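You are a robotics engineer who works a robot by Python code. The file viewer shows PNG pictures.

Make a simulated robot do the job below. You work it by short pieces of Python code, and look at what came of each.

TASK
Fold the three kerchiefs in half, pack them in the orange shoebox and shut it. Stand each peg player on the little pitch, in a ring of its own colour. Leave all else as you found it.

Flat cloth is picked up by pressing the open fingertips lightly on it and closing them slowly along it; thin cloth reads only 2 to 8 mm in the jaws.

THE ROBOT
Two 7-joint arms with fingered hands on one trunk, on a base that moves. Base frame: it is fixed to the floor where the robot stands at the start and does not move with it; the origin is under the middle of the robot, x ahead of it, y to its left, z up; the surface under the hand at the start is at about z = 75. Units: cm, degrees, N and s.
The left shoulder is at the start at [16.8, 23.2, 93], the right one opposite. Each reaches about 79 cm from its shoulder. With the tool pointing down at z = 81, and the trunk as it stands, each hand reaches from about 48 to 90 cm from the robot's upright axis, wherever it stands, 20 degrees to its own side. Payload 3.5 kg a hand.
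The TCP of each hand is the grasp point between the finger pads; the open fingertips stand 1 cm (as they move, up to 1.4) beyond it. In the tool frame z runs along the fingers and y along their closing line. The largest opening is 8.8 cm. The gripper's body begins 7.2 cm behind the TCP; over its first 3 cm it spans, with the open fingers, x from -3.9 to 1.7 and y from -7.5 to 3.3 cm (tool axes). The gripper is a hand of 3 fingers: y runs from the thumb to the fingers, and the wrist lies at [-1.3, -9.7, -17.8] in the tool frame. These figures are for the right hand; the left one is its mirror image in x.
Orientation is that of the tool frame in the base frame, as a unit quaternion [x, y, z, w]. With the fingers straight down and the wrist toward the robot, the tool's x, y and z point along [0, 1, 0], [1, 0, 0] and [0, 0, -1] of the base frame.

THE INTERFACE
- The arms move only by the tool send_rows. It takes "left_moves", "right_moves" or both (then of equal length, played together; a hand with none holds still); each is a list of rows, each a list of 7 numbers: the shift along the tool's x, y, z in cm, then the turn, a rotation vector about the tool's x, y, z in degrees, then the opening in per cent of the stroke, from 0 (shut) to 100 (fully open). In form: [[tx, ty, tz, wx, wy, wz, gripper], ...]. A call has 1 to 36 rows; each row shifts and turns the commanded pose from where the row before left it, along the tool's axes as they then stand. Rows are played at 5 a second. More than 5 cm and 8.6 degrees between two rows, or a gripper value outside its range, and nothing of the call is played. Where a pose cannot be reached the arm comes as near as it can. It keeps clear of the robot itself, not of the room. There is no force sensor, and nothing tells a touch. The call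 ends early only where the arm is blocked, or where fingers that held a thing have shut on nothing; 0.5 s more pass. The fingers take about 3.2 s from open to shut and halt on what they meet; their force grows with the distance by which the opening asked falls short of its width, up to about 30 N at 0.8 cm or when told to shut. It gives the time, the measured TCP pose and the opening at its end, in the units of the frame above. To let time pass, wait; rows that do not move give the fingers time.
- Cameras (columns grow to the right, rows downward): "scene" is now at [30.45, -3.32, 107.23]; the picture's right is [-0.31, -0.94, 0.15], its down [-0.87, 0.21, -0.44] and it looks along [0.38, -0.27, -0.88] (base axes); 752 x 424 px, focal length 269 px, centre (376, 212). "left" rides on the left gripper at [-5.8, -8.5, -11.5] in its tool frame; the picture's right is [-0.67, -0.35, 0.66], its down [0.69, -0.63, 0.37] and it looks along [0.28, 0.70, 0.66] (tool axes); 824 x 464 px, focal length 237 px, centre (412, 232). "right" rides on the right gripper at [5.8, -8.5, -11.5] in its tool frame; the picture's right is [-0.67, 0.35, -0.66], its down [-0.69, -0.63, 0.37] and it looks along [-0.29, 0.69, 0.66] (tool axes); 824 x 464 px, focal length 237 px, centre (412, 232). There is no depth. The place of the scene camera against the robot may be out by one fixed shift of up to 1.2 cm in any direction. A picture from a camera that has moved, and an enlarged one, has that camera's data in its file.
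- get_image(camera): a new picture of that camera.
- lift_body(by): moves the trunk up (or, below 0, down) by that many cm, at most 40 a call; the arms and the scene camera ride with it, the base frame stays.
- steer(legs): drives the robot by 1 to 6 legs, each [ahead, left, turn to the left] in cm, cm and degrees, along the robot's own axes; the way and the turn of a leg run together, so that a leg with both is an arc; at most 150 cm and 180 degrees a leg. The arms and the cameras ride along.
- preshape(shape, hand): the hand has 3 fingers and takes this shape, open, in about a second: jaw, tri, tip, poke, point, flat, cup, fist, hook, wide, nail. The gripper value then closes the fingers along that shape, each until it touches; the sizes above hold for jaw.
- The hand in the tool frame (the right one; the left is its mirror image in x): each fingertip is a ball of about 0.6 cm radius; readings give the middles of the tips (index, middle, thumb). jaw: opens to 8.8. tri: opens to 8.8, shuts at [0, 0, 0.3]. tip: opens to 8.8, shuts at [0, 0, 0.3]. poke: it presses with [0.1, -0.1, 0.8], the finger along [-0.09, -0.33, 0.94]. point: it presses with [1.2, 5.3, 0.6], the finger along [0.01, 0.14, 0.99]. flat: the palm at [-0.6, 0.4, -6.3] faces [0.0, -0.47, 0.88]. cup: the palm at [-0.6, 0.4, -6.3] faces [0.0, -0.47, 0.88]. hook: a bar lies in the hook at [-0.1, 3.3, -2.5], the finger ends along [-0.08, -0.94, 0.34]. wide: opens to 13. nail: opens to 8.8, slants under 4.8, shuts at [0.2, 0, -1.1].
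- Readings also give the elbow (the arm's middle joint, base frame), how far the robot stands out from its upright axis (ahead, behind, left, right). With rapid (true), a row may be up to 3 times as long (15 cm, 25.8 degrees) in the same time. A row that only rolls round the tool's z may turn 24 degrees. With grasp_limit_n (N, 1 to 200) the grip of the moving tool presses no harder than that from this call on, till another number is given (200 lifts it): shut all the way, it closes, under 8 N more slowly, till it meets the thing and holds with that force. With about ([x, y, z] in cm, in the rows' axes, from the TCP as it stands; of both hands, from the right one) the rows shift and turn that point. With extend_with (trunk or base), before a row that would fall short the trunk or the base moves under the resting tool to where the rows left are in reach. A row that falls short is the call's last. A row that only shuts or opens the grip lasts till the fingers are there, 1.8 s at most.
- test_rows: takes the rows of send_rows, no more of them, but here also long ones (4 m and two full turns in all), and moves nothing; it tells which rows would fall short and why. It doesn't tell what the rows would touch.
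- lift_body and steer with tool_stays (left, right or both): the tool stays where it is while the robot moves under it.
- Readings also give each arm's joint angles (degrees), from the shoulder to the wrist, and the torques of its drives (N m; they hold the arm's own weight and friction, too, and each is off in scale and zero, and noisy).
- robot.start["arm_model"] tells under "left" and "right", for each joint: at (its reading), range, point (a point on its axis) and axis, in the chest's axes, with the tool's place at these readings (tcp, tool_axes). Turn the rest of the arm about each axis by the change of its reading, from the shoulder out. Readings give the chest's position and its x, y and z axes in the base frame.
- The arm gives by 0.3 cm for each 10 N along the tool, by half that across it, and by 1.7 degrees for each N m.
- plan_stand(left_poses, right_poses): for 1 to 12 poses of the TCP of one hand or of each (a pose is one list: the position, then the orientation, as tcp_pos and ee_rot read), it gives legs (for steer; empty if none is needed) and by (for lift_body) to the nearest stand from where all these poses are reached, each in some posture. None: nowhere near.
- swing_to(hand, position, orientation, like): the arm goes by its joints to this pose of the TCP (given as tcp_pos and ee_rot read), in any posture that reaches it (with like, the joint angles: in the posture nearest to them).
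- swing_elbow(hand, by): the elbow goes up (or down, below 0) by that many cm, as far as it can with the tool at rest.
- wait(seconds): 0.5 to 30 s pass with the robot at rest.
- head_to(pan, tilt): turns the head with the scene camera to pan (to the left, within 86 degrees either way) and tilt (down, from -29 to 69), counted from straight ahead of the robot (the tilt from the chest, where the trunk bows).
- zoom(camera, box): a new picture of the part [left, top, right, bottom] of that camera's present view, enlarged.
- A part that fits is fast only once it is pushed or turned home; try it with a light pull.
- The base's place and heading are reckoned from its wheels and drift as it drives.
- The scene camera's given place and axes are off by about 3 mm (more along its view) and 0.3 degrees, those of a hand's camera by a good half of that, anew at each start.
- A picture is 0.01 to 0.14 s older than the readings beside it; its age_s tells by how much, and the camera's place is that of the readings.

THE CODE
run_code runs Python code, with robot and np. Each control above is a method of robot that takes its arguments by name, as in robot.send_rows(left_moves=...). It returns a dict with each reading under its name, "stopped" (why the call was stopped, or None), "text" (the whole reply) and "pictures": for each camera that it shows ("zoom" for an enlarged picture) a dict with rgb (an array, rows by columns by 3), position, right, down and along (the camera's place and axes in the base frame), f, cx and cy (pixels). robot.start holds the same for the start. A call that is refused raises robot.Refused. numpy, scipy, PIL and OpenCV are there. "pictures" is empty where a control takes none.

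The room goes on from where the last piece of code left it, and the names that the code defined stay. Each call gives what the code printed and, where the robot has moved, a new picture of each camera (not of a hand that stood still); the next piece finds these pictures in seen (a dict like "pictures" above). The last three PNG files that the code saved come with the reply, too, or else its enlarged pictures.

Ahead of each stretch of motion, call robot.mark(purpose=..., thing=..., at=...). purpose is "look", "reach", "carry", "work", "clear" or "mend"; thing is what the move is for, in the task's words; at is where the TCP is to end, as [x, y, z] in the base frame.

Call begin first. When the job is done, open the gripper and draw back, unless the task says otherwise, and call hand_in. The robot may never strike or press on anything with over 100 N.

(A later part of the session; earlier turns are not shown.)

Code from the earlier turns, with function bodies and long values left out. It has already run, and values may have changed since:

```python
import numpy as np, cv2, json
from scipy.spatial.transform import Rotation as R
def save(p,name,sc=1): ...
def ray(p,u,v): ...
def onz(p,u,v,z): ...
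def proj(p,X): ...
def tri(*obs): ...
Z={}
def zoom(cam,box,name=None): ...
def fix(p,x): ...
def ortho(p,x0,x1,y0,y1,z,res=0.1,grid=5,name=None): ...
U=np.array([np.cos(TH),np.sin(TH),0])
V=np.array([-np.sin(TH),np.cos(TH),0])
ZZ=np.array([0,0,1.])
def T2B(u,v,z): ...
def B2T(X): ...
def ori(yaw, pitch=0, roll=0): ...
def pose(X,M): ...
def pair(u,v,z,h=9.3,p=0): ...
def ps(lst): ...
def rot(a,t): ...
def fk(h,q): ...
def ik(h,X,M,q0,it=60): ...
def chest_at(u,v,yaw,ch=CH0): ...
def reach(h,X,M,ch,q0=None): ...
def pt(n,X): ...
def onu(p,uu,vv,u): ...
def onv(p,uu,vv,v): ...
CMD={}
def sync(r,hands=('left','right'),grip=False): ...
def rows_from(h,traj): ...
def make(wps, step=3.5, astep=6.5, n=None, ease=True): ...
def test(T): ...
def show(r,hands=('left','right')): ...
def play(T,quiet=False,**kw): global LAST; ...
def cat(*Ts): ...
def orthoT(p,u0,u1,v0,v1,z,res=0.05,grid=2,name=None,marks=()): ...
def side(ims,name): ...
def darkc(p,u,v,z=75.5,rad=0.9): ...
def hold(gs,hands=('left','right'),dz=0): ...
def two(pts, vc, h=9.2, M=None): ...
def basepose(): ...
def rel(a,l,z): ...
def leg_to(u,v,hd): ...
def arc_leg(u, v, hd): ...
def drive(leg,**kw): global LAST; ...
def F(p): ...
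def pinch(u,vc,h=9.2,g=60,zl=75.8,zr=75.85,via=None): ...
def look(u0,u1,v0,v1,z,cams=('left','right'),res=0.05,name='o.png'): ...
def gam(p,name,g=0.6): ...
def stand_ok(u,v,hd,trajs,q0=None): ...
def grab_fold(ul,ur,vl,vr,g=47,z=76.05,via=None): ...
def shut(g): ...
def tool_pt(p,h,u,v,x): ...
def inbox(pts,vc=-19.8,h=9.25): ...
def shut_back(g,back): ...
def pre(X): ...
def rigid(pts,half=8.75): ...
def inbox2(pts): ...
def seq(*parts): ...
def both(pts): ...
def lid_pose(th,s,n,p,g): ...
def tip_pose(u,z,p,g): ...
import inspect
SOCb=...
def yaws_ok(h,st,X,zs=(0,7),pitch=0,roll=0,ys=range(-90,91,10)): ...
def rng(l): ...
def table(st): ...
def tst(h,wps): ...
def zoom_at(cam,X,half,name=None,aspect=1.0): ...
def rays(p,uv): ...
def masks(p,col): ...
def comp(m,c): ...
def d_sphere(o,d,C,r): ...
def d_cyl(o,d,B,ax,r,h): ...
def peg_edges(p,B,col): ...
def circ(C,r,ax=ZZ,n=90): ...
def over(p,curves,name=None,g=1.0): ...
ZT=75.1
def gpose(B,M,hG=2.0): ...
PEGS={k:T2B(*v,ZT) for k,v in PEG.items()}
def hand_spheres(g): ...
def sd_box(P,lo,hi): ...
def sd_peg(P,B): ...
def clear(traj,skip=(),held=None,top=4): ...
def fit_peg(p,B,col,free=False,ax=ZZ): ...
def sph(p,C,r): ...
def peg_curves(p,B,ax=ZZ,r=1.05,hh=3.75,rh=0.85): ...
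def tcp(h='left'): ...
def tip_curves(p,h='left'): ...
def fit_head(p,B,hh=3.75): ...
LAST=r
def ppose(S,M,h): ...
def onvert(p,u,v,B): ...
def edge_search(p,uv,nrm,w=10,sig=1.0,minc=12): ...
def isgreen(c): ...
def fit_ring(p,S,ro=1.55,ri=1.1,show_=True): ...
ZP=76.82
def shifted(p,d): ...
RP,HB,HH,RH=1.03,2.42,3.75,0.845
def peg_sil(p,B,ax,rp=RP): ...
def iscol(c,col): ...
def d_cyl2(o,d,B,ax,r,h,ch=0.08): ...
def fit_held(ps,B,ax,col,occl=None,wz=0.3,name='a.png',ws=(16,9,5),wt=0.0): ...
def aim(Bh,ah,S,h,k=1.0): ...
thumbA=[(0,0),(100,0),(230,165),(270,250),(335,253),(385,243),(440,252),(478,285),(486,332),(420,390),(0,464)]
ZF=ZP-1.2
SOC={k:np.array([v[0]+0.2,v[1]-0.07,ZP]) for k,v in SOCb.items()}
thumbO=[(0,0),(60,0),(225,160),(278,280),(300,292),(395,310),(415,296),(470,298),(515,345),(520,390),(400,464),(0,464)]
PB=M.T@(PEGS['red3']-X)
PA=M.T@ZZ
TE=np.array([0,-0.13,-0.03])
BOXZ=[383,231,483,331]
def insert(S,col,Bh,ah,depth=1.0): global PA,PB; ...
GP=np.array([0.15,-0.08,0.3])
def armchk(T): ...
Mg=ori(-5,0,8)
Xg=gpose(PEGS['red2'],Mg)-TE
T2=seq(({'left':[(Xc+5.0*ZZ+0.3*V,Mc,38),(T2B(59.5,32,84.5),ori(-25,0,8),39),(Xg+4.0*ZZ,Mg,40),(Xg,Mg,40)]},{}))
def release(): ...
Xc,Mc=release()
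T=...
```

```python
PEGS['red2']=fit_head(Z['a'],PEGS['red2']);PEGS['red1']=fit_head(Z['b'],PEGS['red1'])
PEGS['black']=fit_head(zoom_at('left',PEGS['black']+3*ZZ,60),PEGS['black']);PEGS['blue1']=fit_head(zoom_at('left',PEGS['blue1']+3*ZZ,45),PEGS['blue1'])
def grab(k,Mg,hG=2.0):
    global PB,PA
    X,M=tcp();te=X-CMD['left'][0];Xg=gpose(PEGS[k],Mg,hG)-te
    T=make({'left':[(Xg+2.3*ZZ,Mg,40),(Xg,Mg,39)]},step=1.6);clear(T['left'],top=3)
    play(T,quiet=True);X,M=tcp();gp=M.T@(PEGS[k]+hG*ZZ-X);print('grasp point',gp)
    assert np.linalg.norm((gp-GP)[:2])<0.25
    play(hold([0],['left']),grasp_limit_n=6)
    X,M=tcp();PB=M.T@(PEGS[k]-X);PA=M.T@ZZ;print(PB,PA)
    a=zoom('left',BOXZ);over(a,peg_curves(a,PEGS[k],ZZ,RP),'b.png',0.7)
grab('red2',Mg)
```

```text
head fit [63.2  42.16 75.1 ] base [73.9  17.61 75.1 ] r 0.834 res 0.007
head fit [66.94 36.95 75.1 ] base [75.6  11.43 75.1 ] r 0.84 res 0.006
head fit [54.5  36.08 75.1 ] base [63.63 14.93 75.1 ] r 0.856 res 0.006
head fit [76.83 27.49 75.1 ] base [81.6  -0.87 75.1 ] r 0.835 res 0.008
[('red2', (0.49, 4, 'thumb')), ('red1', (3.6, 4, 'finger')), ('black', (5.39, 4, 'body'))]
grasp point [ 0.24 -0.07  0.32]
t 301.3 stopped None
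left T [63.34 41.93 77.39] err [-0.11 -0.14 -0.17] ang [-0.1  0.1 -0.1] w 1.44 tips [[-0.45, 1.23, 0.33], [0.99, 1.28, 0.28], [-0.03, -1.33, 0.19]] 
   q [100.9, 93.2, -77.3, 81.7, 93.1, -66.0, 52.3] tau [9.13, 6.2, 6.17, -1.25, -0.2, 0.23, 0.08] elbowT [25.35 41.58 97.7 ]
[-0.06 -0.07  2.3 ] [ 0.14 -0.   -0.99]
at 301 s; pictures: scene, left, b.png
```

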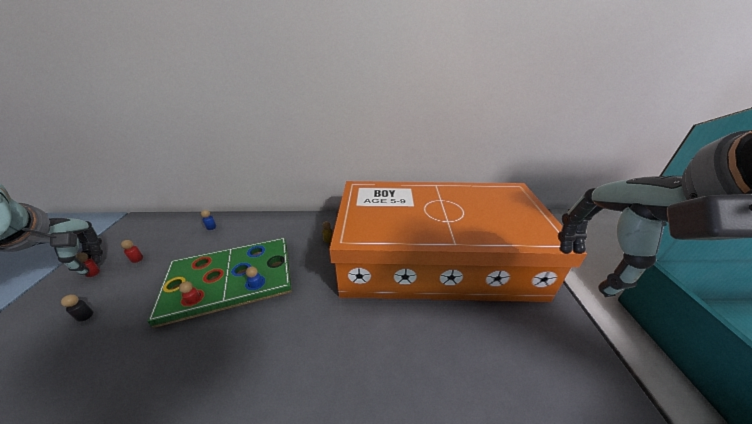

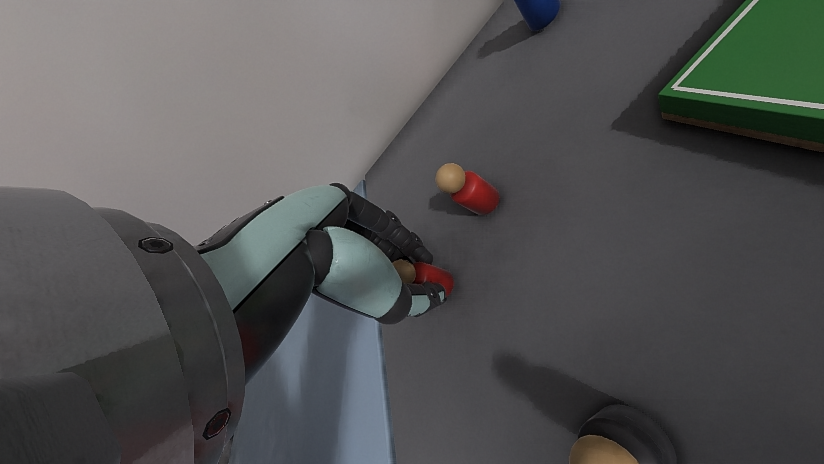

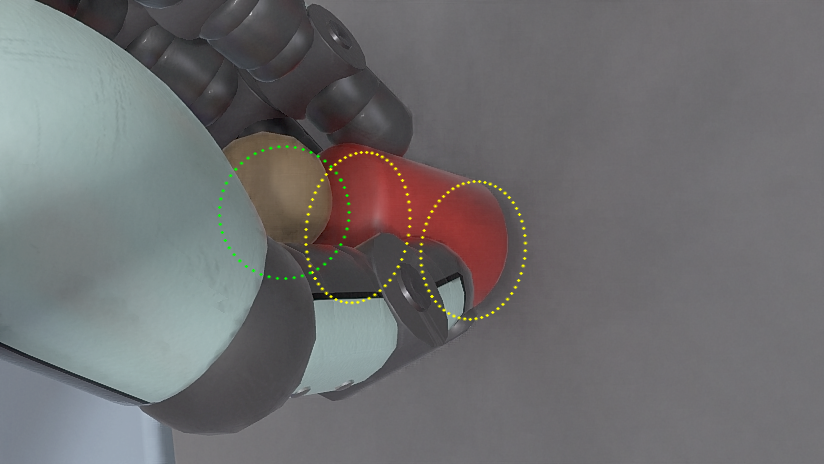

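```python
a=zoom('left',BOXZ,'a')
thumbB=[(0,0),(95,0),(225,150),(268,236),(345,243),(383,228),(440,240),(472,268),(478,318),(410,385),(0,464)]
for wz in (3,0.0):
    Bh,ah=fit_held([a],PEGS['red2']+np.array([0.25,0.1,0]),ZZ,'red',[thumbB],wz=wz,name='b.png');print(Bh-PEGS['red2'])
fit_head(zoom_at('left',PEGS['red1']+3*ZZ,45),PEGS['red1'])
c=zoom_at('scene',PEGS['red2']+2.5*ZZ,35,'c')
```

```text
foot [74.13 17.77 75.1 ] tilt deg xy [ 2.7 -0.8] tool foot [0.12 0.14 2.33] tool ax [ 0.13  0.05 -0.99] med 0.006 [74]
[0.22 0.16 0.  ]
foot [73.9  17.62 75.48] tilt deg xy [ 0.6 -2. ] tool foot [-0.   -0.07  1.92] tool ax [ 0.1   0.01 -0.99] med 0.003 [73]
[-0.01  0.01  0.38]
head fit [67.03 36.99 75.1 ] base [75.7  11.44 75.1 ] r 0.847 res 0.006
at 301 s; pictures: za.png, b.png, zc.png
```

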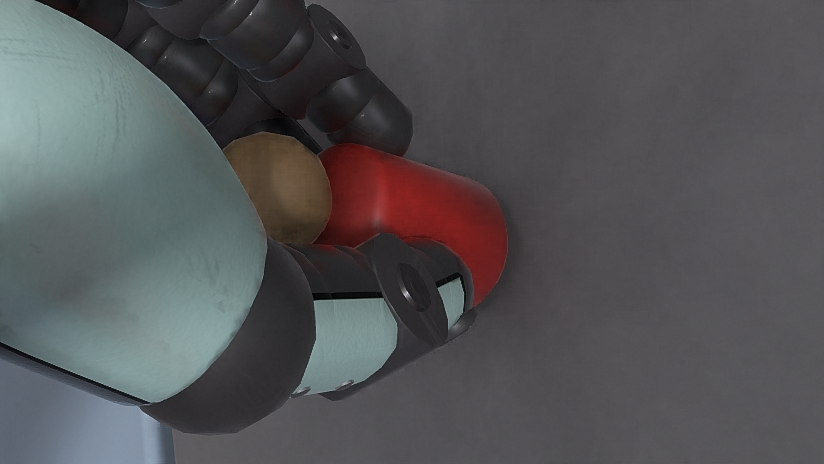

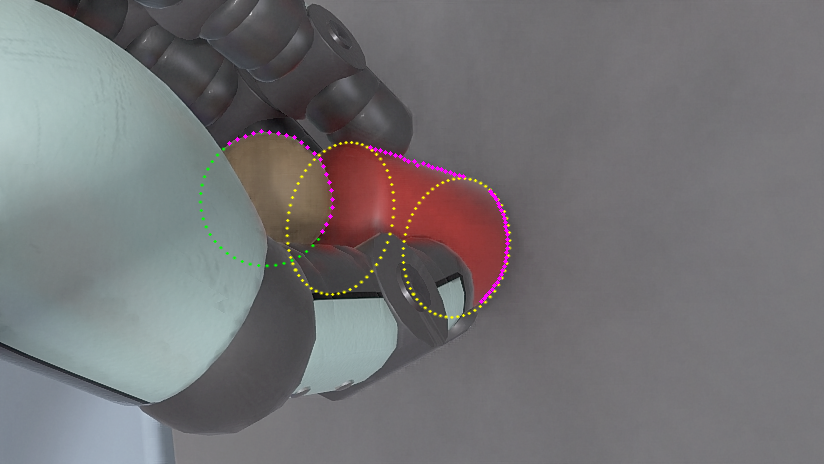

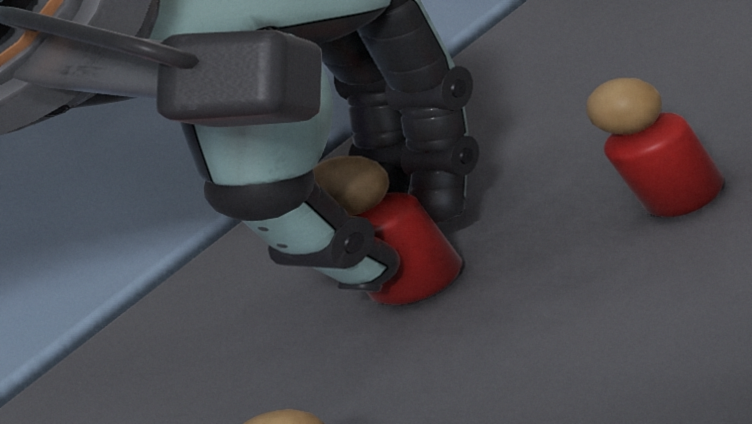

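```python
PB=np.array([0.1,0.1,2.28]);PA=np.array([0.11,0.04,-0.993])
def Mfor(yaw):
    M=ori(yaw,0,8);return R.from_rotvec(np.cross(M@PA,ZZ)).as_matrix()@M
for k in ('Y','Rf','Rm'): SOC[k]=np.array([SOCb[k][0]+0.28,SOCb[k][1]-0.0,ZP])
TE=np.array([-0.09,-0.12,-0.1])
Xc,Mc,_=CMD['left'];Mp=Mfor(15);Xh=ppose(SOC['Rm'],Mp,1.6)-TE
T=make({'left':[(Xc+3*ZZ,Mc,0),(T2B(62.7,37,83.8),ori(-1,1,8),0),(T2B(61.6,24,84.2),Mfor(11),0),(Xh+1.6*ZZ+0.3*V,Mp,0),(Xh,Mp,0)]},step=3.3)
clear(T['left'],skip=['red2'],held=PB+PA,top=5);armchk(T);test(T)
clear([(ppose(SOC['Rm'],Mp,-1),Mp,g) for g in (0,38)],skip=['red2'])
robot.mark(purpose='carry',thing='red peg player',at=list(map(float,ppose(SOC['Rm'],Mp,-1))))
play(T)
a=zoom('left',BOXZ,'a');c=zoom_at('scene',SOC['Rm']+2.5*ZZ,35,'c')
```

```text
[('pitch', (1.6, 10, 'peg')), ('red3', (2.61, 10, 'thumb')), ('red1', (3.71, 0, 'finger')), ('blue2', (4.82, 10, 'thumb')), ('black', (6.2, 0, 'thumb2'))]
purple (np.float64(12.3), 0, array([26., 41., 98.])) zmin 92.3 q end [ 119.   72.  -84.  101.  100. -112.  125.] elbow end [ 34.  34. 100.] max dq [ 3.  5.  2.  5.  2.  6. 10.] e 0.02
every row is in reach
left fingertips at the last pose, as now bent (base frame): [[65.3, -3.7, 80.4], [65.0, -2.3, 80.5], [62.6, -3.9, 80.4]]
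[('pitch', (0.26, 1, 'thumb')), ('red3', (2.09, 1, 'thumb')), ('blue2', (3.49, 1, 'thumb2')), ('lid', (6.93, 0, 'cam'))]
t 304.5 stopped None
left T [61.25 18.87 80.62] err [-0.05 -0.08 -0.15] ang [-0.1 -0.2 -0.2] w 1.41 tips [[-0.45, 1.23, 0.33], [0.99, 1.28, 0.28], [-0.03, -1.33, 0.19]] 
   q [120.6, 73.1, -86.1, 102.5, 100.0, -110.8, 125.9] tau [11.56, 3.43, 6.09, -1.13, -0.43, -0.07, 0.07] elbowT [ 33.88  34.07 100.4 ]
at 305 s; pictures: scene, left, za.png, zc.png
```

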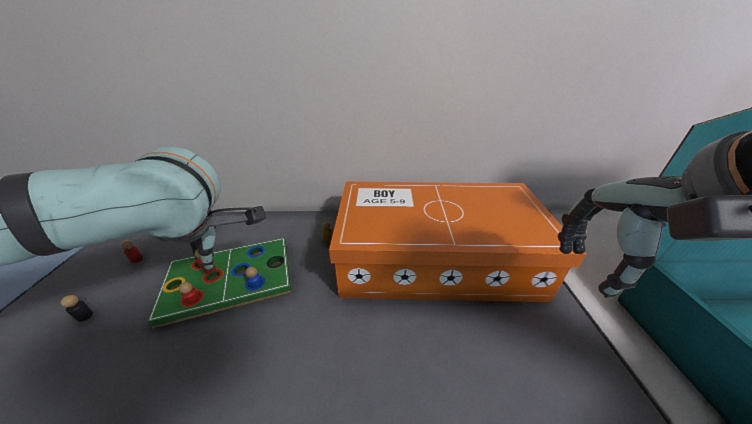

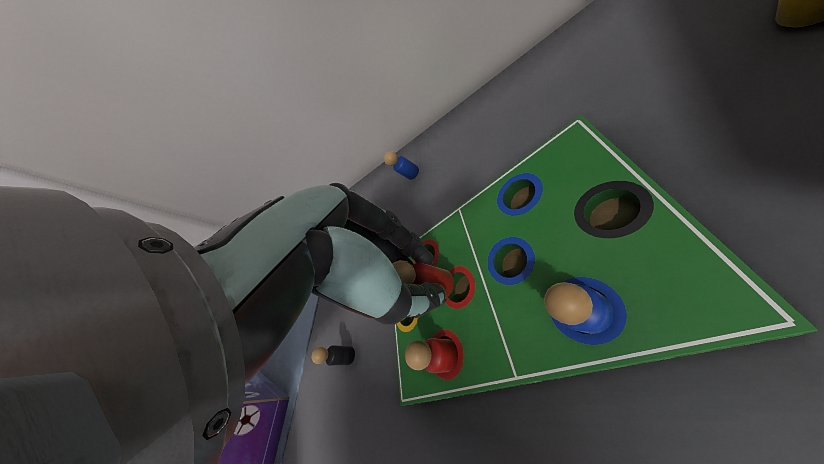

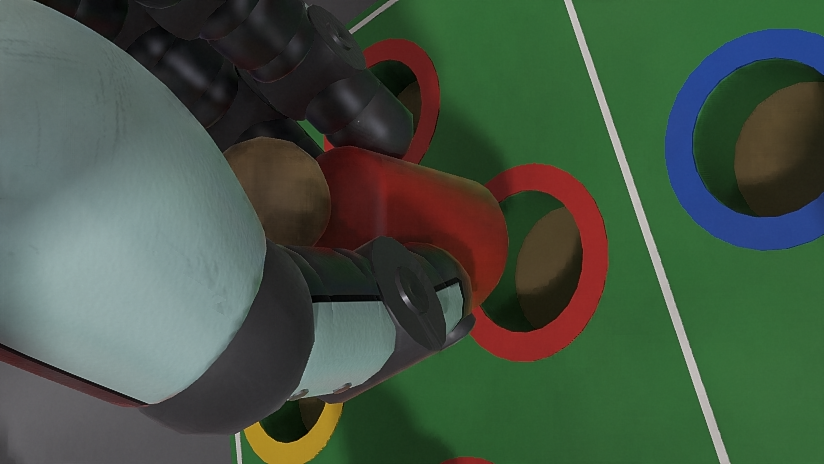

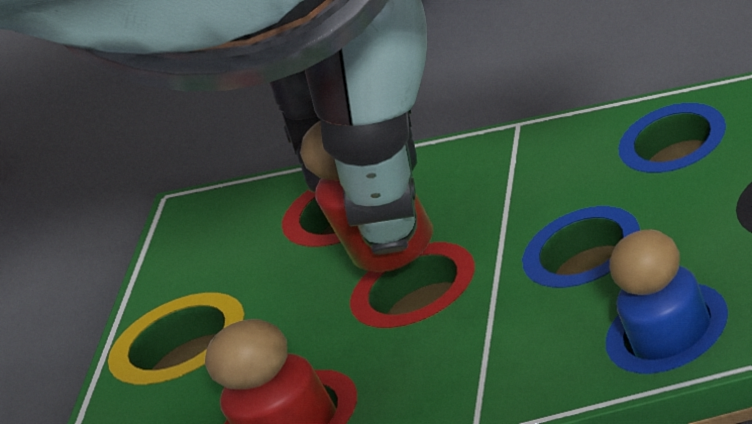

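```python
X,M=tcp()
Sl,ro,ri=fit_ring(Z['a'],SOC['Rm'],1.578,1.127)
cs=F(Z['c']);Ss,_,_=fit_ring(cs,onz(cs,412,285,ZP),1.57,1.113);cs2=shifted(cs,Sl-Ss)
Bh,ah=fit_held([Z['a']],X+M@PB,M@PA,'red',[thumbB],wz=3,name='b.png')
print(Bh-Sl)
Bh2,ah2=fit_held([Z['a'],cs2],Bh,ah,'red',[thumbB,[(300,0),(322,120),(338,190),(345,228),(372,256),(405,256),(418,230),(418,140),(430,0)]],wz=0.1,ws=(9,7,5));print(Bh2-Sl)
for k in ('Bm','Bf','K'):
    SOC[k],_,_=fit_ring(zoom_at('left',SOC[k],48),SOC[k],1.578,1.127)
```

```text
ring [64.13 -3.25 76.82] ro 1.585 ri 1.132 n [85, 97] med 0.003
ring [63.72 -3.32 76.82] ro 1.571 ri 1.111 n [97, 113] med 0.002
foot [64.08 -3.18 78.37] tilt deg xy [-0.4  1.8] tool foot [0.09 0.08 2.28] tool ax [ 0.14  0.04 -0.99] med 0.006 [71]
[-0.05  0.07  1.55]
foot [64.   -3.28 78.53] tilt deg xy [-1.6  0.8] tool foot [ 0.03 -0.01  2.1 ] tool ax [ 0.13  0.02 -0.99] med 0.01 [71, 66]
[-0.13 -0.03  1.71]
ring [64.01 -7.68 76.82] ro 1.583 ri 1.134 n [119, 119] med 0.002
ring [ 67.97 -10.22  76.82] ro 1.585 ri 1.131 n [119, 119] med 0.002
ring [ 63.84 -13.53  76.82] ro 1.584 ri 1.134 n [119, 98] med 0.004
at 305 s; pictures: b.png, a.png
```

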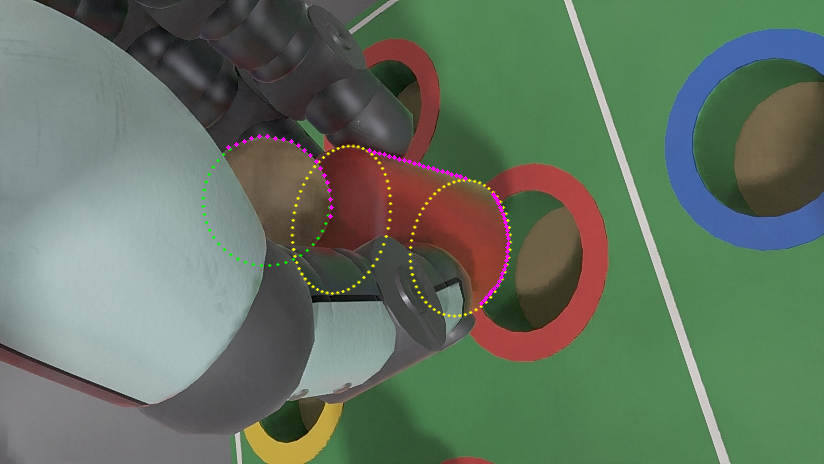

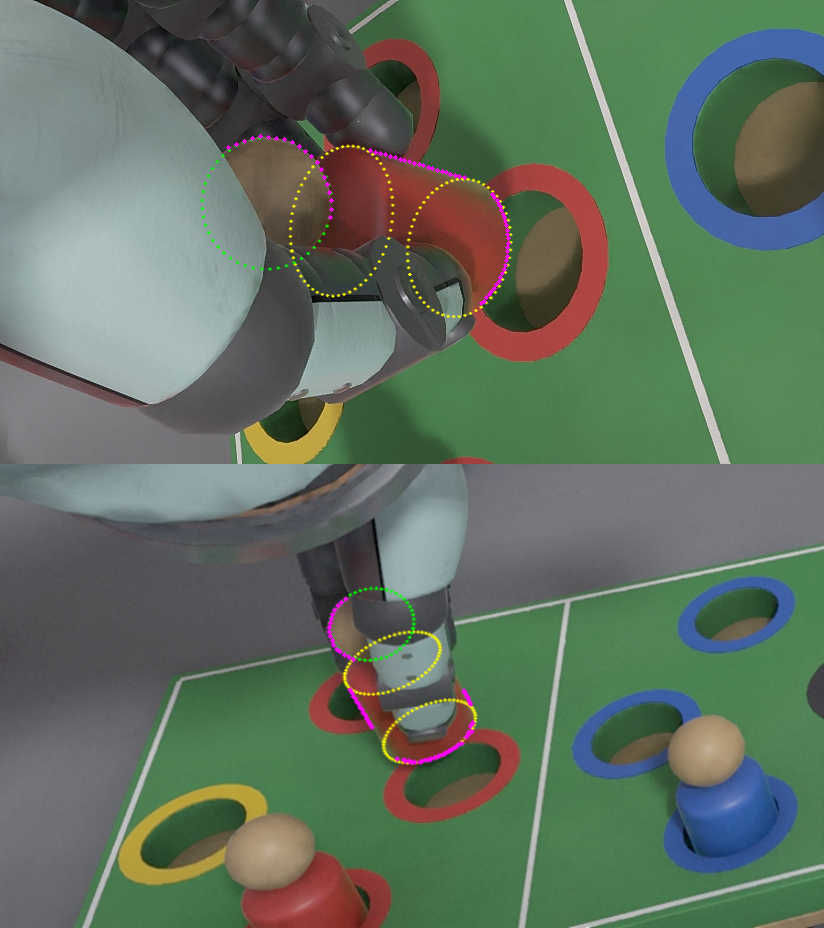

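```python
thumbA0=thumbA;thumbA=thumbB
S2=insert(Sl,'red',(Bh+Bh2)/2,(ah+ah2)/np.linalg.norm(ah+ah2))
```

```text
ring [64.14 -3.28 76.82] ro 1.584 ri 1.13 n [79, 70] med 0.002
foot [64.19 -3.28 77.23] tilt deg xy [0.3 0.1] tool foot [0.06 0.04 2.19] tool ax [ 0.13  0.04 -0.99] med 0.005 [66]
offset [ 0.06 -0.    0.41]
t 306.6 stopped None
left T [61.42 18.83 77.95] err [ 0.02 -0.12 -0.12] ang [-0.1 -0.2  0.1] w 1.41 tips [[-0.45, 1.23, 0.33], [0.99, 1.28, 0.28], [-0.03, -1.33, 0.19]] 
   q [118.1, 71.3, -87.0, 101.4, 98.0, -109.7, 126.1] tau [12.01, 3.18, 6.05, -0.99, -0.36, -0.08, 0.02] elbowT [34.56 33.68 99.3 ]
at 307 s; pictures: scene, left, b.png, za.png
```

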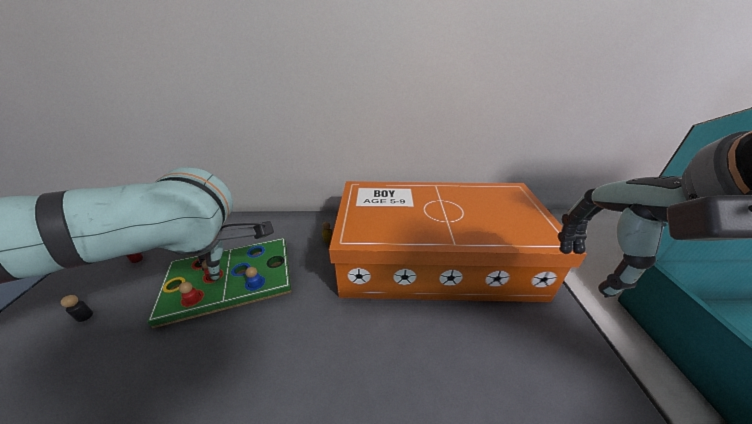

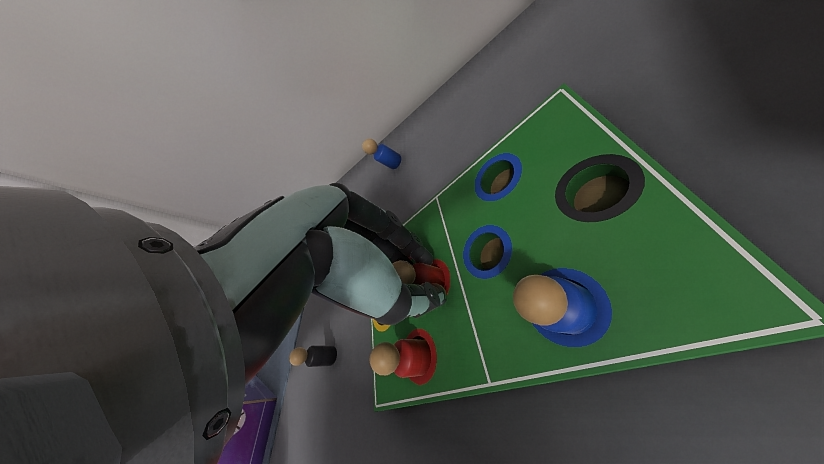

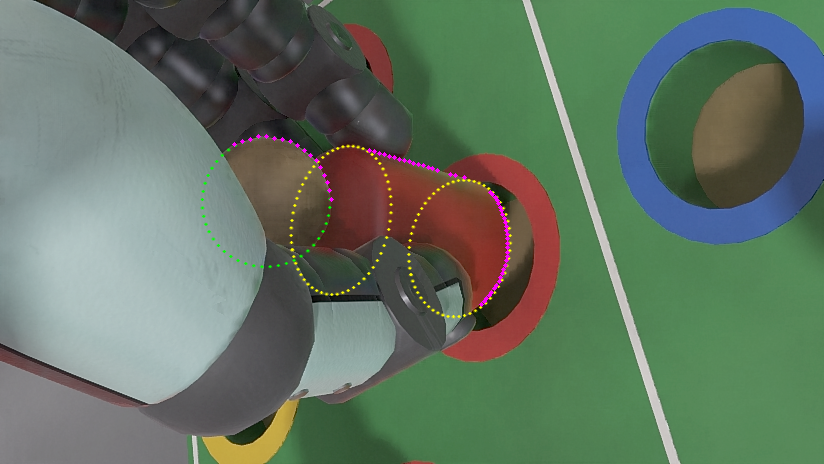

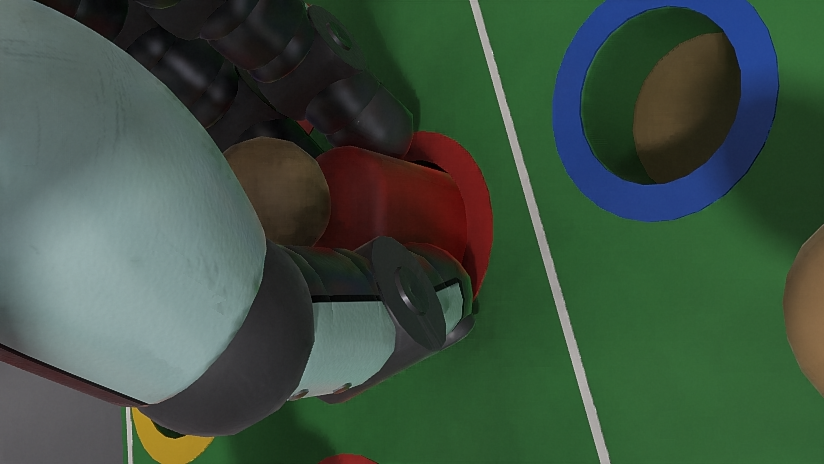

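```python
PEGS['red2']=np.r_[S2[:2],ZF];SOC['Rm']=S2
pb=zoom_at('left',PEGS['blue1']+2*ZZ,40,'a');PEGS['blue1']=fit_head(pb,PEGS['blue1'])
pl=robot.get_image(camera='left')['pictures']['left']
for uv in ((420,100),(500,30),(345,168)): print('table edge',B2T(onz(pl,*uv,ZT)))
def wallc(X,M,g):
    C,r,_=hand_spheres(g);P=X+C@M.T;return float((83.05-P@U-r).min())
ch=(np.array(LAST['chest position']),np.array(LAST['chest axes']).T)
for yaw in (-70,-55,-20,10,25,35):
    for p,ro_ in ((0,8),(5,8),(8,8),(5,0),(5,15)):
        M=ori(yaw,p,ro_);X=gpose(PEGS['blue1'],M);q,e,P=reach('left',X,M,ch,LAST['left_joint angles']);q2,e2,P=reach('left',X+5*ZZ,M,ch,q)
        print(yaw,p,ro_,'wall',round(wallc(X,M,40),2),'e',round(e,2),round(e2,2),q.round(0),q2[3].round())
```

```text
head fit [77.   27.92 75.1 ] base [81.9  -0.53 75.1 ] r 0.832 res 0.007
table edge [84.22 24.14 75.1 ]
table edge [83.65 13.54 75.1 ]
table edge [84.65 44.54 75.1 ]
-70 0 8 wall 1.68 e 2.13 2.46 [107.  51. -61.  19. 132. -81. -42.] 19.0
-70 5 8 wall 1.9 e 1.53 1.79 [106.  54. -63.  22. 138. -77. -46.] 22.0
-70 8 8 wall 2.05 e 1.29 1.52 [105.  53. -61.  19. 140. -77. -49.] 19.0
-70 5 0 wall 1.44 e 3.8 4.02 [105.  53. -59.  19. 141. -86. -40.] 19.0
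-70 5 15 wall 2.25 e 0.01 0.01 [104.  55. -60.  27. 130. -70. -48.] 21.0
-55 0 8 wall 0.95 e 0.09 0.46 [110.  47. -61.  11. 123. -75. -33.] 16.0
-55 5 8 wall 1.23 e 0.02 0.01 [104.  56. -62.  31. 123. -67. -27.] 26.0
-55 8 8 wall 1.41 e 0.01 0.02 [102.  59. -62.  36. 124. -62. -28.] 33.0
-55 5 0 wall 0.93 e 1.31 1.6 [110.  46. -59.   5. 134. -79. -36.] 5.0
-55 5 15 wall 1.5 e 0.01 0.01 [103.  62. -66.  45. 114. -57. -21.] 43.0
-20 0 8 wall 0.43 e 0.01 0.01 [108.  57. -72.  42.  95. -67.  30.] 39.0
-20 5 8 wall 0.74 e 0.02 0.01 [106.  62. -73.  52.  89. -61.  36.] 50.0
-20 8 8 wall 0.95 e 0.01 0.01 [106.  64. -74.  57.  85. -57.  40.] 55.0
-20 5 0 wall 0.76 e 0.0 0.01 [105.  62. -70.  49.  98. -59.  30.] 47.0
-20 5 15 wall 0.72 e 0.01 0.01 [108.  61. -76.  54.  83. -64.  41.] 52.0
10 0 8 wall 0.34 e 0.03 0.01 [113.  47. -78.  32.  87. -80.  66.] 27.0
10 5 8 wall 0.61 e 0.02 0.01 [111.  52. -79.  44.  81. -79.  75.] 41.0
10 8 8 wall 0.79 e 0.01 0.01 [111.  54. -80.  49.  78. -79.  79.] 47.0
10 5 0 wall 0.87 e 0.01 0.01 [109.  58. -77.  50.  82. -74.  77.] 48.0
10 5 15 wall 0.39 e 0.01 0.02 [113.  47. -81.  37.  80. -83.  72.] 34.0
25 0 8 wall 0.8 e 0.63 1.0 [114.  39. -77.  17.  84. -87.  76.] 19.0
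25 5 8 wall 1.02 e 0.01 0.02 [114.  42. -82.  26.  84. -86.  84.] 20.0
25 8 8 wall 1.16 e 0.01 0.02 [113.  45. -83.  34.  81. -87.  90.] 31.0
25 5 0 wall 1.38 e 0.02 0.01 [112.  51. -80.  42.  83. -83.  92.] 40.0
25 5 15 wall 0.72 e 0.89 1.16 [114.  37. -78.  19.  77. -90.  80.] 19.0
35 0 8 wall 1.28 e 1.75 2.14 [114.  38. -75.  19.  82. -94.  89.] 19.0
35 5 8 wall 1.46 e 0.94 1.23 [114.  38. -78.  21.  80. -93.  93.] 21.0
35 8 8 wall 1.57 e 0.43 0.74 [115.  35. -84.  15.  82. -89.  91.] 18.0
35 5 0 wall 1.87 e 0.02 0.0 [114.  45. -83.  31.  85. -88.  99.] 27.0
35 5 15 wall 0.91 e 2.35 2.71 [114.  36. -78.  20.  78. -98.  92.] 20.0
at 307 s; pictures: za.png
```

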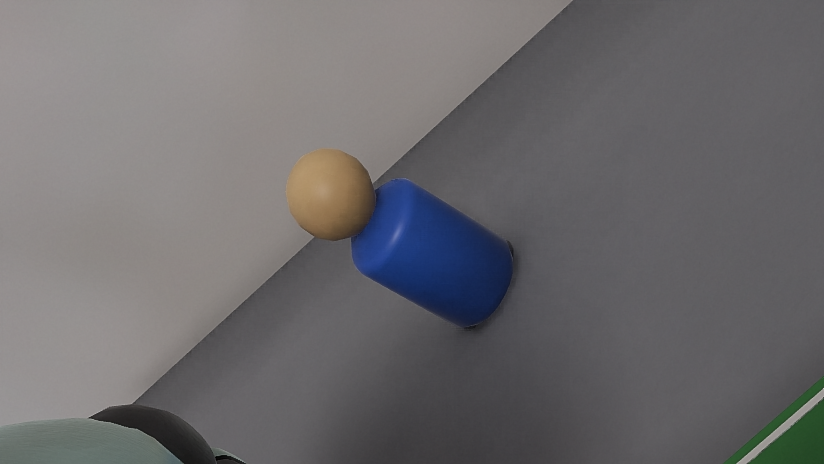

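```python
for uv in ((573,0),(133,404)): print('edge',B2T(onz(Z['a'],*uv,ZT)))
Xc,Mc,_=CMD['left']
robot.mark(purpose='clear',thing='red peg player',at=list(map(float,Xc+4.5*ZZ)))
Xc,Mc=release()
Mg=ori(-22,5,8);Xg=gpose(PEGS['blue1'],Mg)-TE
T=make({'left':[(Xc+2.0*ZZ,Mc,38),(Xc+4.8*ZZ+0.3*U,Mc,38),(T2B(69,23.5,84),ori(-4,3,8),39),(Xg+4.0*ZZ-0.3*U,Mg,40)]},step=3.3)
clear(T['left'],top=4);armchk(T);test(T)
robot.mark(purpose='reach',thing='blue peg player',at=list(map(float,Xg)))
play(T)
a=zoom_at('left',PEGS['blue1']+2.5*ZZ,55,'a');PEGS['blue1']=fit_head(a,PEGS['blue1'])
```

```text
edge [83.22 25.58 75.1 ]
edge [82.9  47.72 75.1 ]
[('red2', (0.77, 0, 'finger')), ('wall', (1.02, 9, 'finger')), ('pitch', (1.3, 0, 'thumb')), ('blue1', (1.85, 9, 'thumb'))]
purple (np.float64(19.4), 4, array([34., 34., 99.])) zmin 92.5 q end [108.  62. -69.  52.  92. -67.  33.] elbow end [37. 31. 95.] max dq [ 3.  3.  3.  9.  5.  8. 14.] e 0.0
every row is in reach
left fingertips at the last pose, as now bent (base frame): [[83.5, -1.8, 81.2], [84.1, -0.6, 81.4], [79.5, 0.3, 80.9]]
t 310.8 stopped None
left T [76.85 27.81 81.4 ] err [ 0.03 -0.08 -0.08] ang [-0.   0.   0.4] w 3.44 tips [[-0.51, 2.34, 0.26], [0.87, 2.28, 0.21], [-0.06, -2.48, 0.24]] 
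   q [108.0, 63.6, -67.5, 54.0, 90.7, -67.8, 34.7] tau [13.93, 5.65, 4.93, 0.19, -0.15, 0.32, 0.09] elbowT [36.94 31.58 95.3 ]
head fit [76.63 27.7  75.1 ] base [81.48 -0.6  75.1 ] r 0.832 res 0.007
at 311 s; pictures: scene, left, za.png
```

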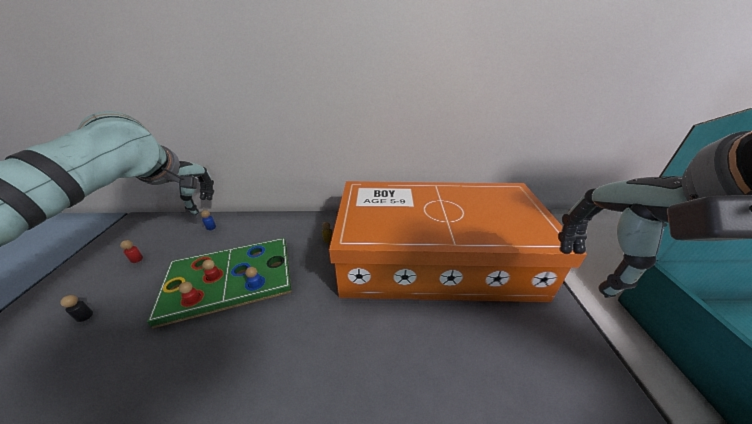

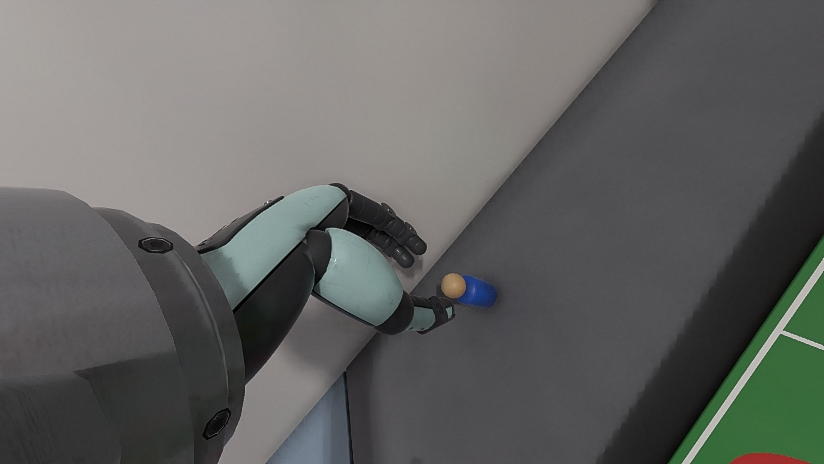

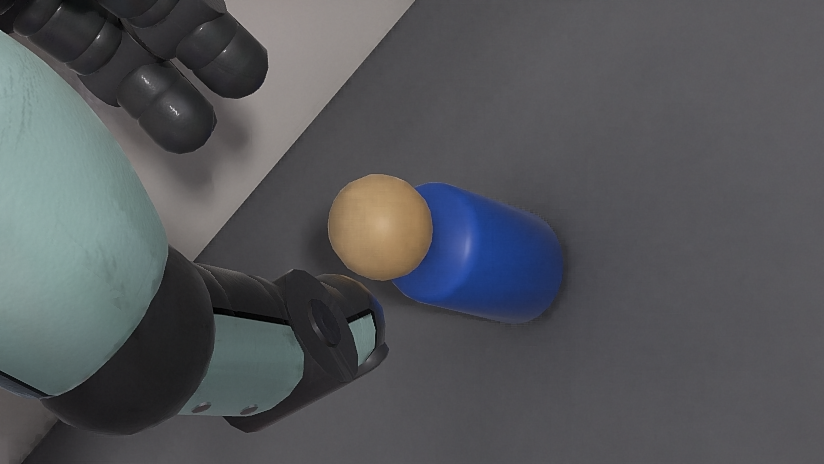

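```python
def grab(k,col,Mg,hG=2.0):
    global PB,PA
    X,M=tcp();te=X-CMD['left'][0];Xg=gpose(PEGS[k],Mg,hG)-te
    T=make({'left':[(Xg+2.3*ZZ,Mg,40),(Xg,Mg,40)]},step=1.6);clear(T['left'],top=3)
    play(T,quiet=True);X,M=tcp();a=zoom('left',BOXZ)
    B,_=fit_held([a],PEGS[k],ZZ,col,[thumbO],wz=30,wt=30,name='a.png');print('shift',B-PEGS[k])
    assert np.linalg.norm(B-PEGS[k])<0.45
    PEGS[k]=B;d=B+hG*ZZ-(X+M@GP);d[2]=0;print('corr',d)
    Xc,Mc,_=CMD['left']
    play({'left':[(Xc+d,Mc,37),(Xc+d,Mc,0)] if np.linalg.norm(d)>0.12 else [(Xc,Mc,0)]},grasp_limit_n=6)
    X,M=tcp();PB=M.T@(PEGS[k]-X);PA=M.T@ZZ;print(PB,PA)
    a=zoom('left',BOXZ);over(a,peg_curves(a,PEGS[k],ZZ,RP),'b.png',0.7)
grab('blue1','blue',Mg)
```

```text
[('blue1', (0.67, 4, 'thumb')), ('wall', (1.08, 0, 'finger')), ('red2', (6.02, 4, 'cam'))]
foot [81.53 -0.59 75.1 ] tilt deg xy [ 0. -0.] tool foot [-0.03 -0.17  2.27] tool ax [ 0.14  0.09 -0.99] med 0.01 [75]
shift [0.05 0.01 0.  ]
corr [0.11 0.06 0.  ]
t 314.2 stopped None
left T [76.69 27.59 77.36] err [-0.05 -0.07 -0.1 ] ang [-0.1 -0.2  0.4] w 1.32 tips [[-0.4, 1.25, 0.32], [0.89, 1.24, 0.39], [-0.01, -1.34, 0.16]] 
   q [104.7, 63.7, -70.5, 56.2, 88.1, -62.0, 36.5] tau [13.93, 5.64, 5.11, -0.46, -0.13, 0.35, 0.06] elbowT [36.67 32.01 93.9 ]
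[-0.17 -0.22  2.25] [ 0.14  0.09 -0.99]
at 314 s; pictures: scene, left, a.png, b.png
```

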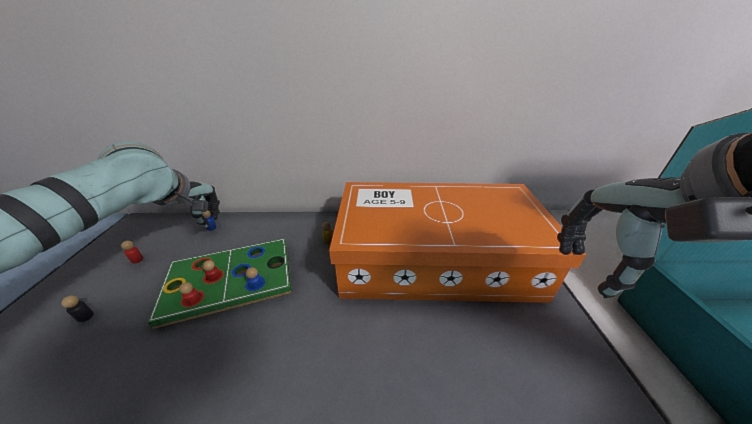

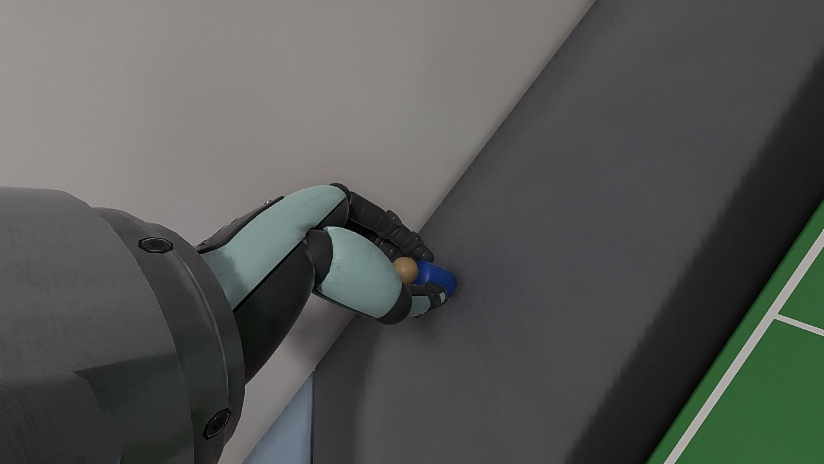

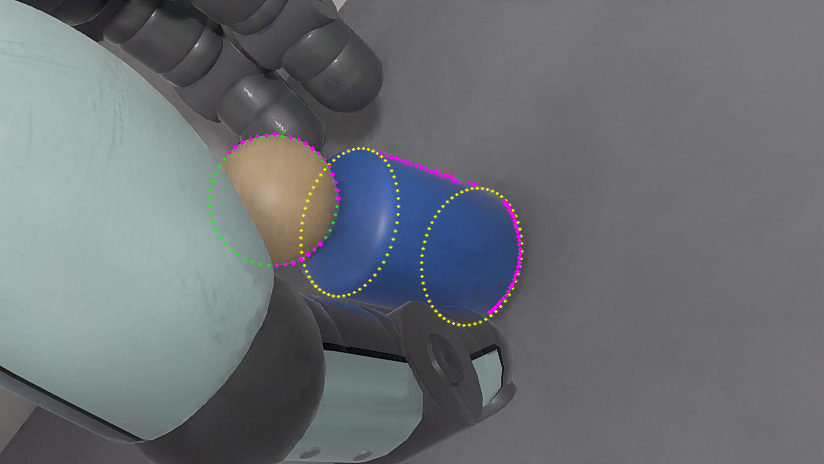

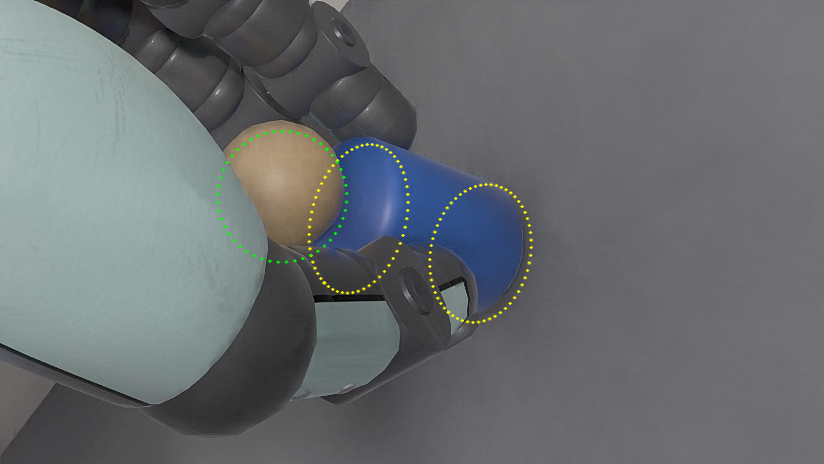

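```python
def inhand(k,col):
    global PB,PA
    a=zoom('left',BOXZ);X,M=tcp()
    Bh,ah=fit_held([a],PEGS[k]+M@np.array([0.1,0.1,0]),ZZ,col,[thumbB],wz=3,name='b.png');PB=M.T@(Bh-X)-np.array([0.02,0.03,0.06]);PA=M.T@ah
inhand('blue1','blue')
Xc,Mc,_=CMD['left'];Mp=Mfor(-20);Xh=ppose(SOC['Bm'],Mp,1.6)-TE
T=make({'left':[(Xc+3*ZZ-0.3*U,Mc,0),(T2B(72.5,23.5,83.6),Mc,0),(T2B(65,16.5,83.6),Mp,0),(Xh+1.3*ZZ+0.2*U,Mp,0),(Xh,Mp,0)]},step=3.3)
clear(T['left'],skip=['blue1'],held=PB+PA,top=5);armchk(T);test(T)
clear([(ppose(SOC['Bm'],Mp,-1),Mp,g) for g in (0,38)],skip=['blue1'])
robot.mark(purpose='carry',thing='blue peg player',at=list(map(float,ppose(SOC['Bm'],Mp,-1))))
play(T)
a=zoom('left',BOXZ,'a');c=zoom_at('scene',SOC['Bm']+2.5*ZZ,35,'c')
```

```text
foot [81.66 -0.59 75.12] tilt deg xy [ 0.2 -1.5] tool foot [-0.12 -0.1   2.24] tool ax [ 0.12  0.1  -0.99] med 0.007 [76]
[('wall', (1.36, 0, 'finger')), ('pitch', (1.6, 9, 'peg')), ('red2', (2.33, 9, 'peg')), ('blue2', (2.43, 9, 'thumb')), ('red3', (5.15, 9, 'thumb'))]
purple (np.float64(18.3), 9, array([33., 36., 98.])) zmin 92.5 q end [111.  76. -75. 107.  83. -84.  86.] elbow end [33. 36. 98.] max dq [ 2.  3.  1. 10.  2.  4.  9.] e 0.02
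every row is in reach
left fingertips at the last pose, as now bent (base frame): [[65.1, -8.6, 80.3], [65.4, -7.3, 80.5], [62.7, -7.3, 80.3]]
[('pitch', (0.05, 1, 'thumb')), ('blue2', (1.46, 0, 'thumb')), ('red2', (2.6, 0, 'thumb')), ('red3', (4.36, 1, 'thumb'))]
t 317.4 stopped None
left T [62.69 14.91 80.61] err [-0.   -0.13 -0.1 ] ang [ 0.   0.1 -0. ] w 1.34 tips [[-0.44, 1.14, 0.32], [0.84, 1.19, 0.29], [0.04, -1.54, 0.32]] 
   q [110.6, 76.7, -74.5, 107.6, 83.7, -85.3, 86.9] tau [11.54, 4.28, 6.47, -0.68, -0.3, 0.0, 0.13] elbowT [32.55 36.24 97.9 ]
at 317 s; pictures: scene, left, b.png, za.png, zc.png
```

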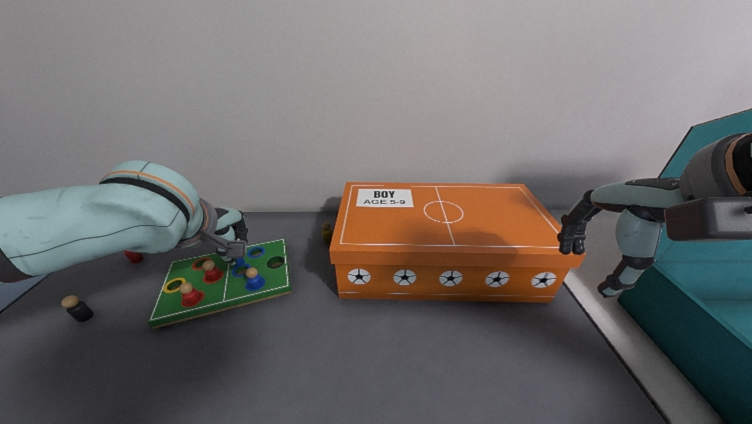

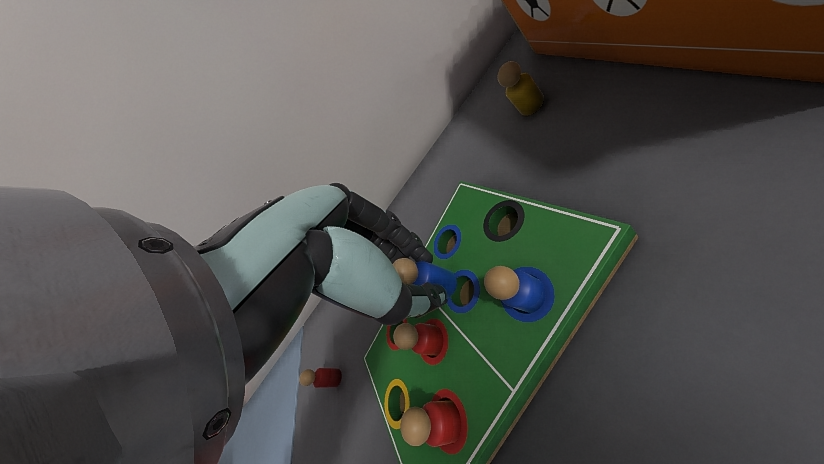

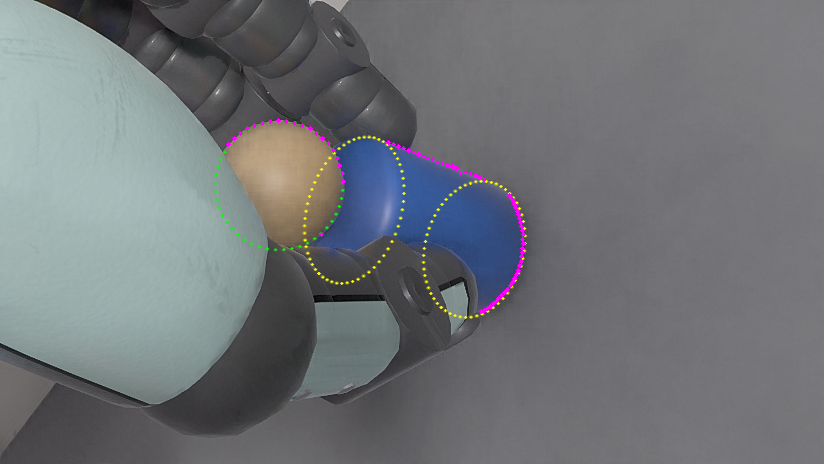

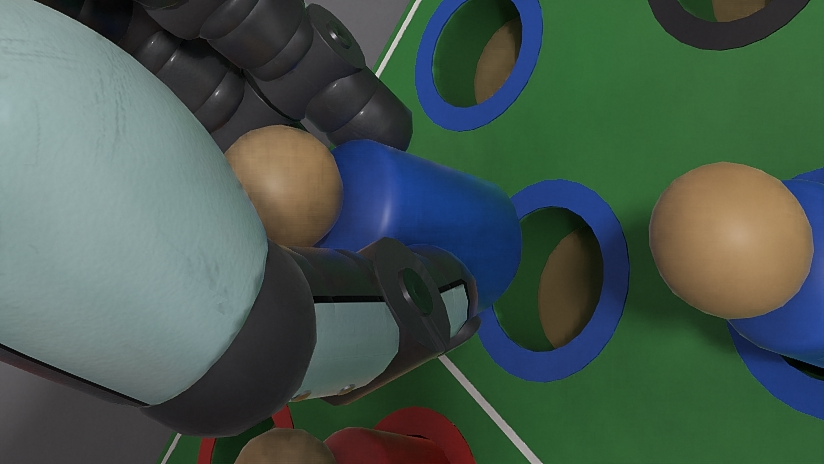

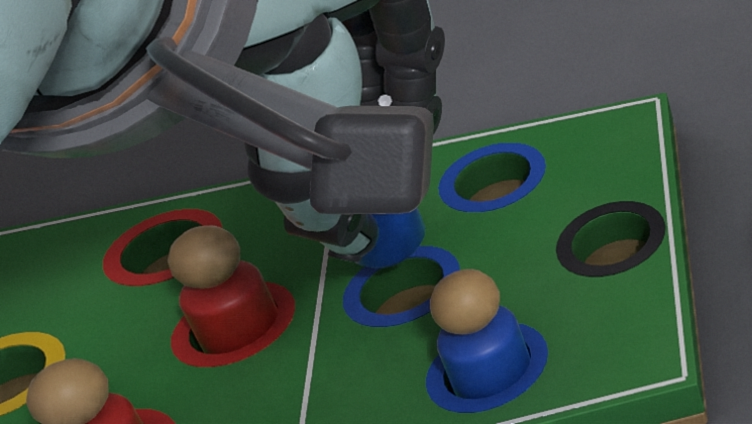

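```python
def place(k,col,depth=1.0):
    X,M=tcp()
    Sl,ro,ri=fit_ring(Z['a'],SOC[k],1.58,1.127)
    assert np.linalg.norm(Sl-SOC[k])<0.45 and abs(ro-1.58)<0.04
    Bh,ah=fit_held([Z['a']],X+M@PB,M@PA,col,[thumbB],wz=3,name='c.png');print(Bh-Sl)
    assert np.linalg.norm((Bh-Sl)[:2])<0.5 and np.linalg.norm(ah[:2])<0.12
    return insert(Sl,col,Bh,ah,depth)
S2=place('Bm','blue',0.88)
```

```text
ring [63.95 -7.64 76.82] ro 1.581 ri 1.13 n [89, 94] med 0.002
foot [64.1  -7.68 78.42] tilt deg xy [-1.3  0.7] tool foot [-0.13 -0.13  2.18] tool ax [ 0.12  0.08 -0.99] med 0.006 [76]
[ 0.15 -0.04  1.6 ]
ring [63.98 -7.64 76.82] ro 1.587 ri 1.134 n [79, 70] med 0.001
foot [63.97 -7.59 77.2 ] tilt deg xy [0.  0.1] tool foot [-0.14 -0.12  2.18] tool ax [ 0.12  0.08 -0.99] med 0.005 [76]
offset [-0.    0.06  0.38]
t 319.4 stopped None
left T [62.64 14.85 78.1 ] err [ 0.02 -0.14 -0.09] ang [-0.2  0.   0.1] w 1.34 tips [[-0.44, 1.14, 0.32], [0.84, 1.19, 0.29], [0.04, -1.54, 0.32]] 
   q [108.1, 75.7, -75.2, 107.2, 81.7, -83.8, 87.3] tau [11.22, 3.99, 6.35, -0.55, -0.33, 0.08, 0.09] elbowT [32.9  36.16 96.9 ]
at 319 s; pictures: scene, left, c.png, b.png, za.png
```

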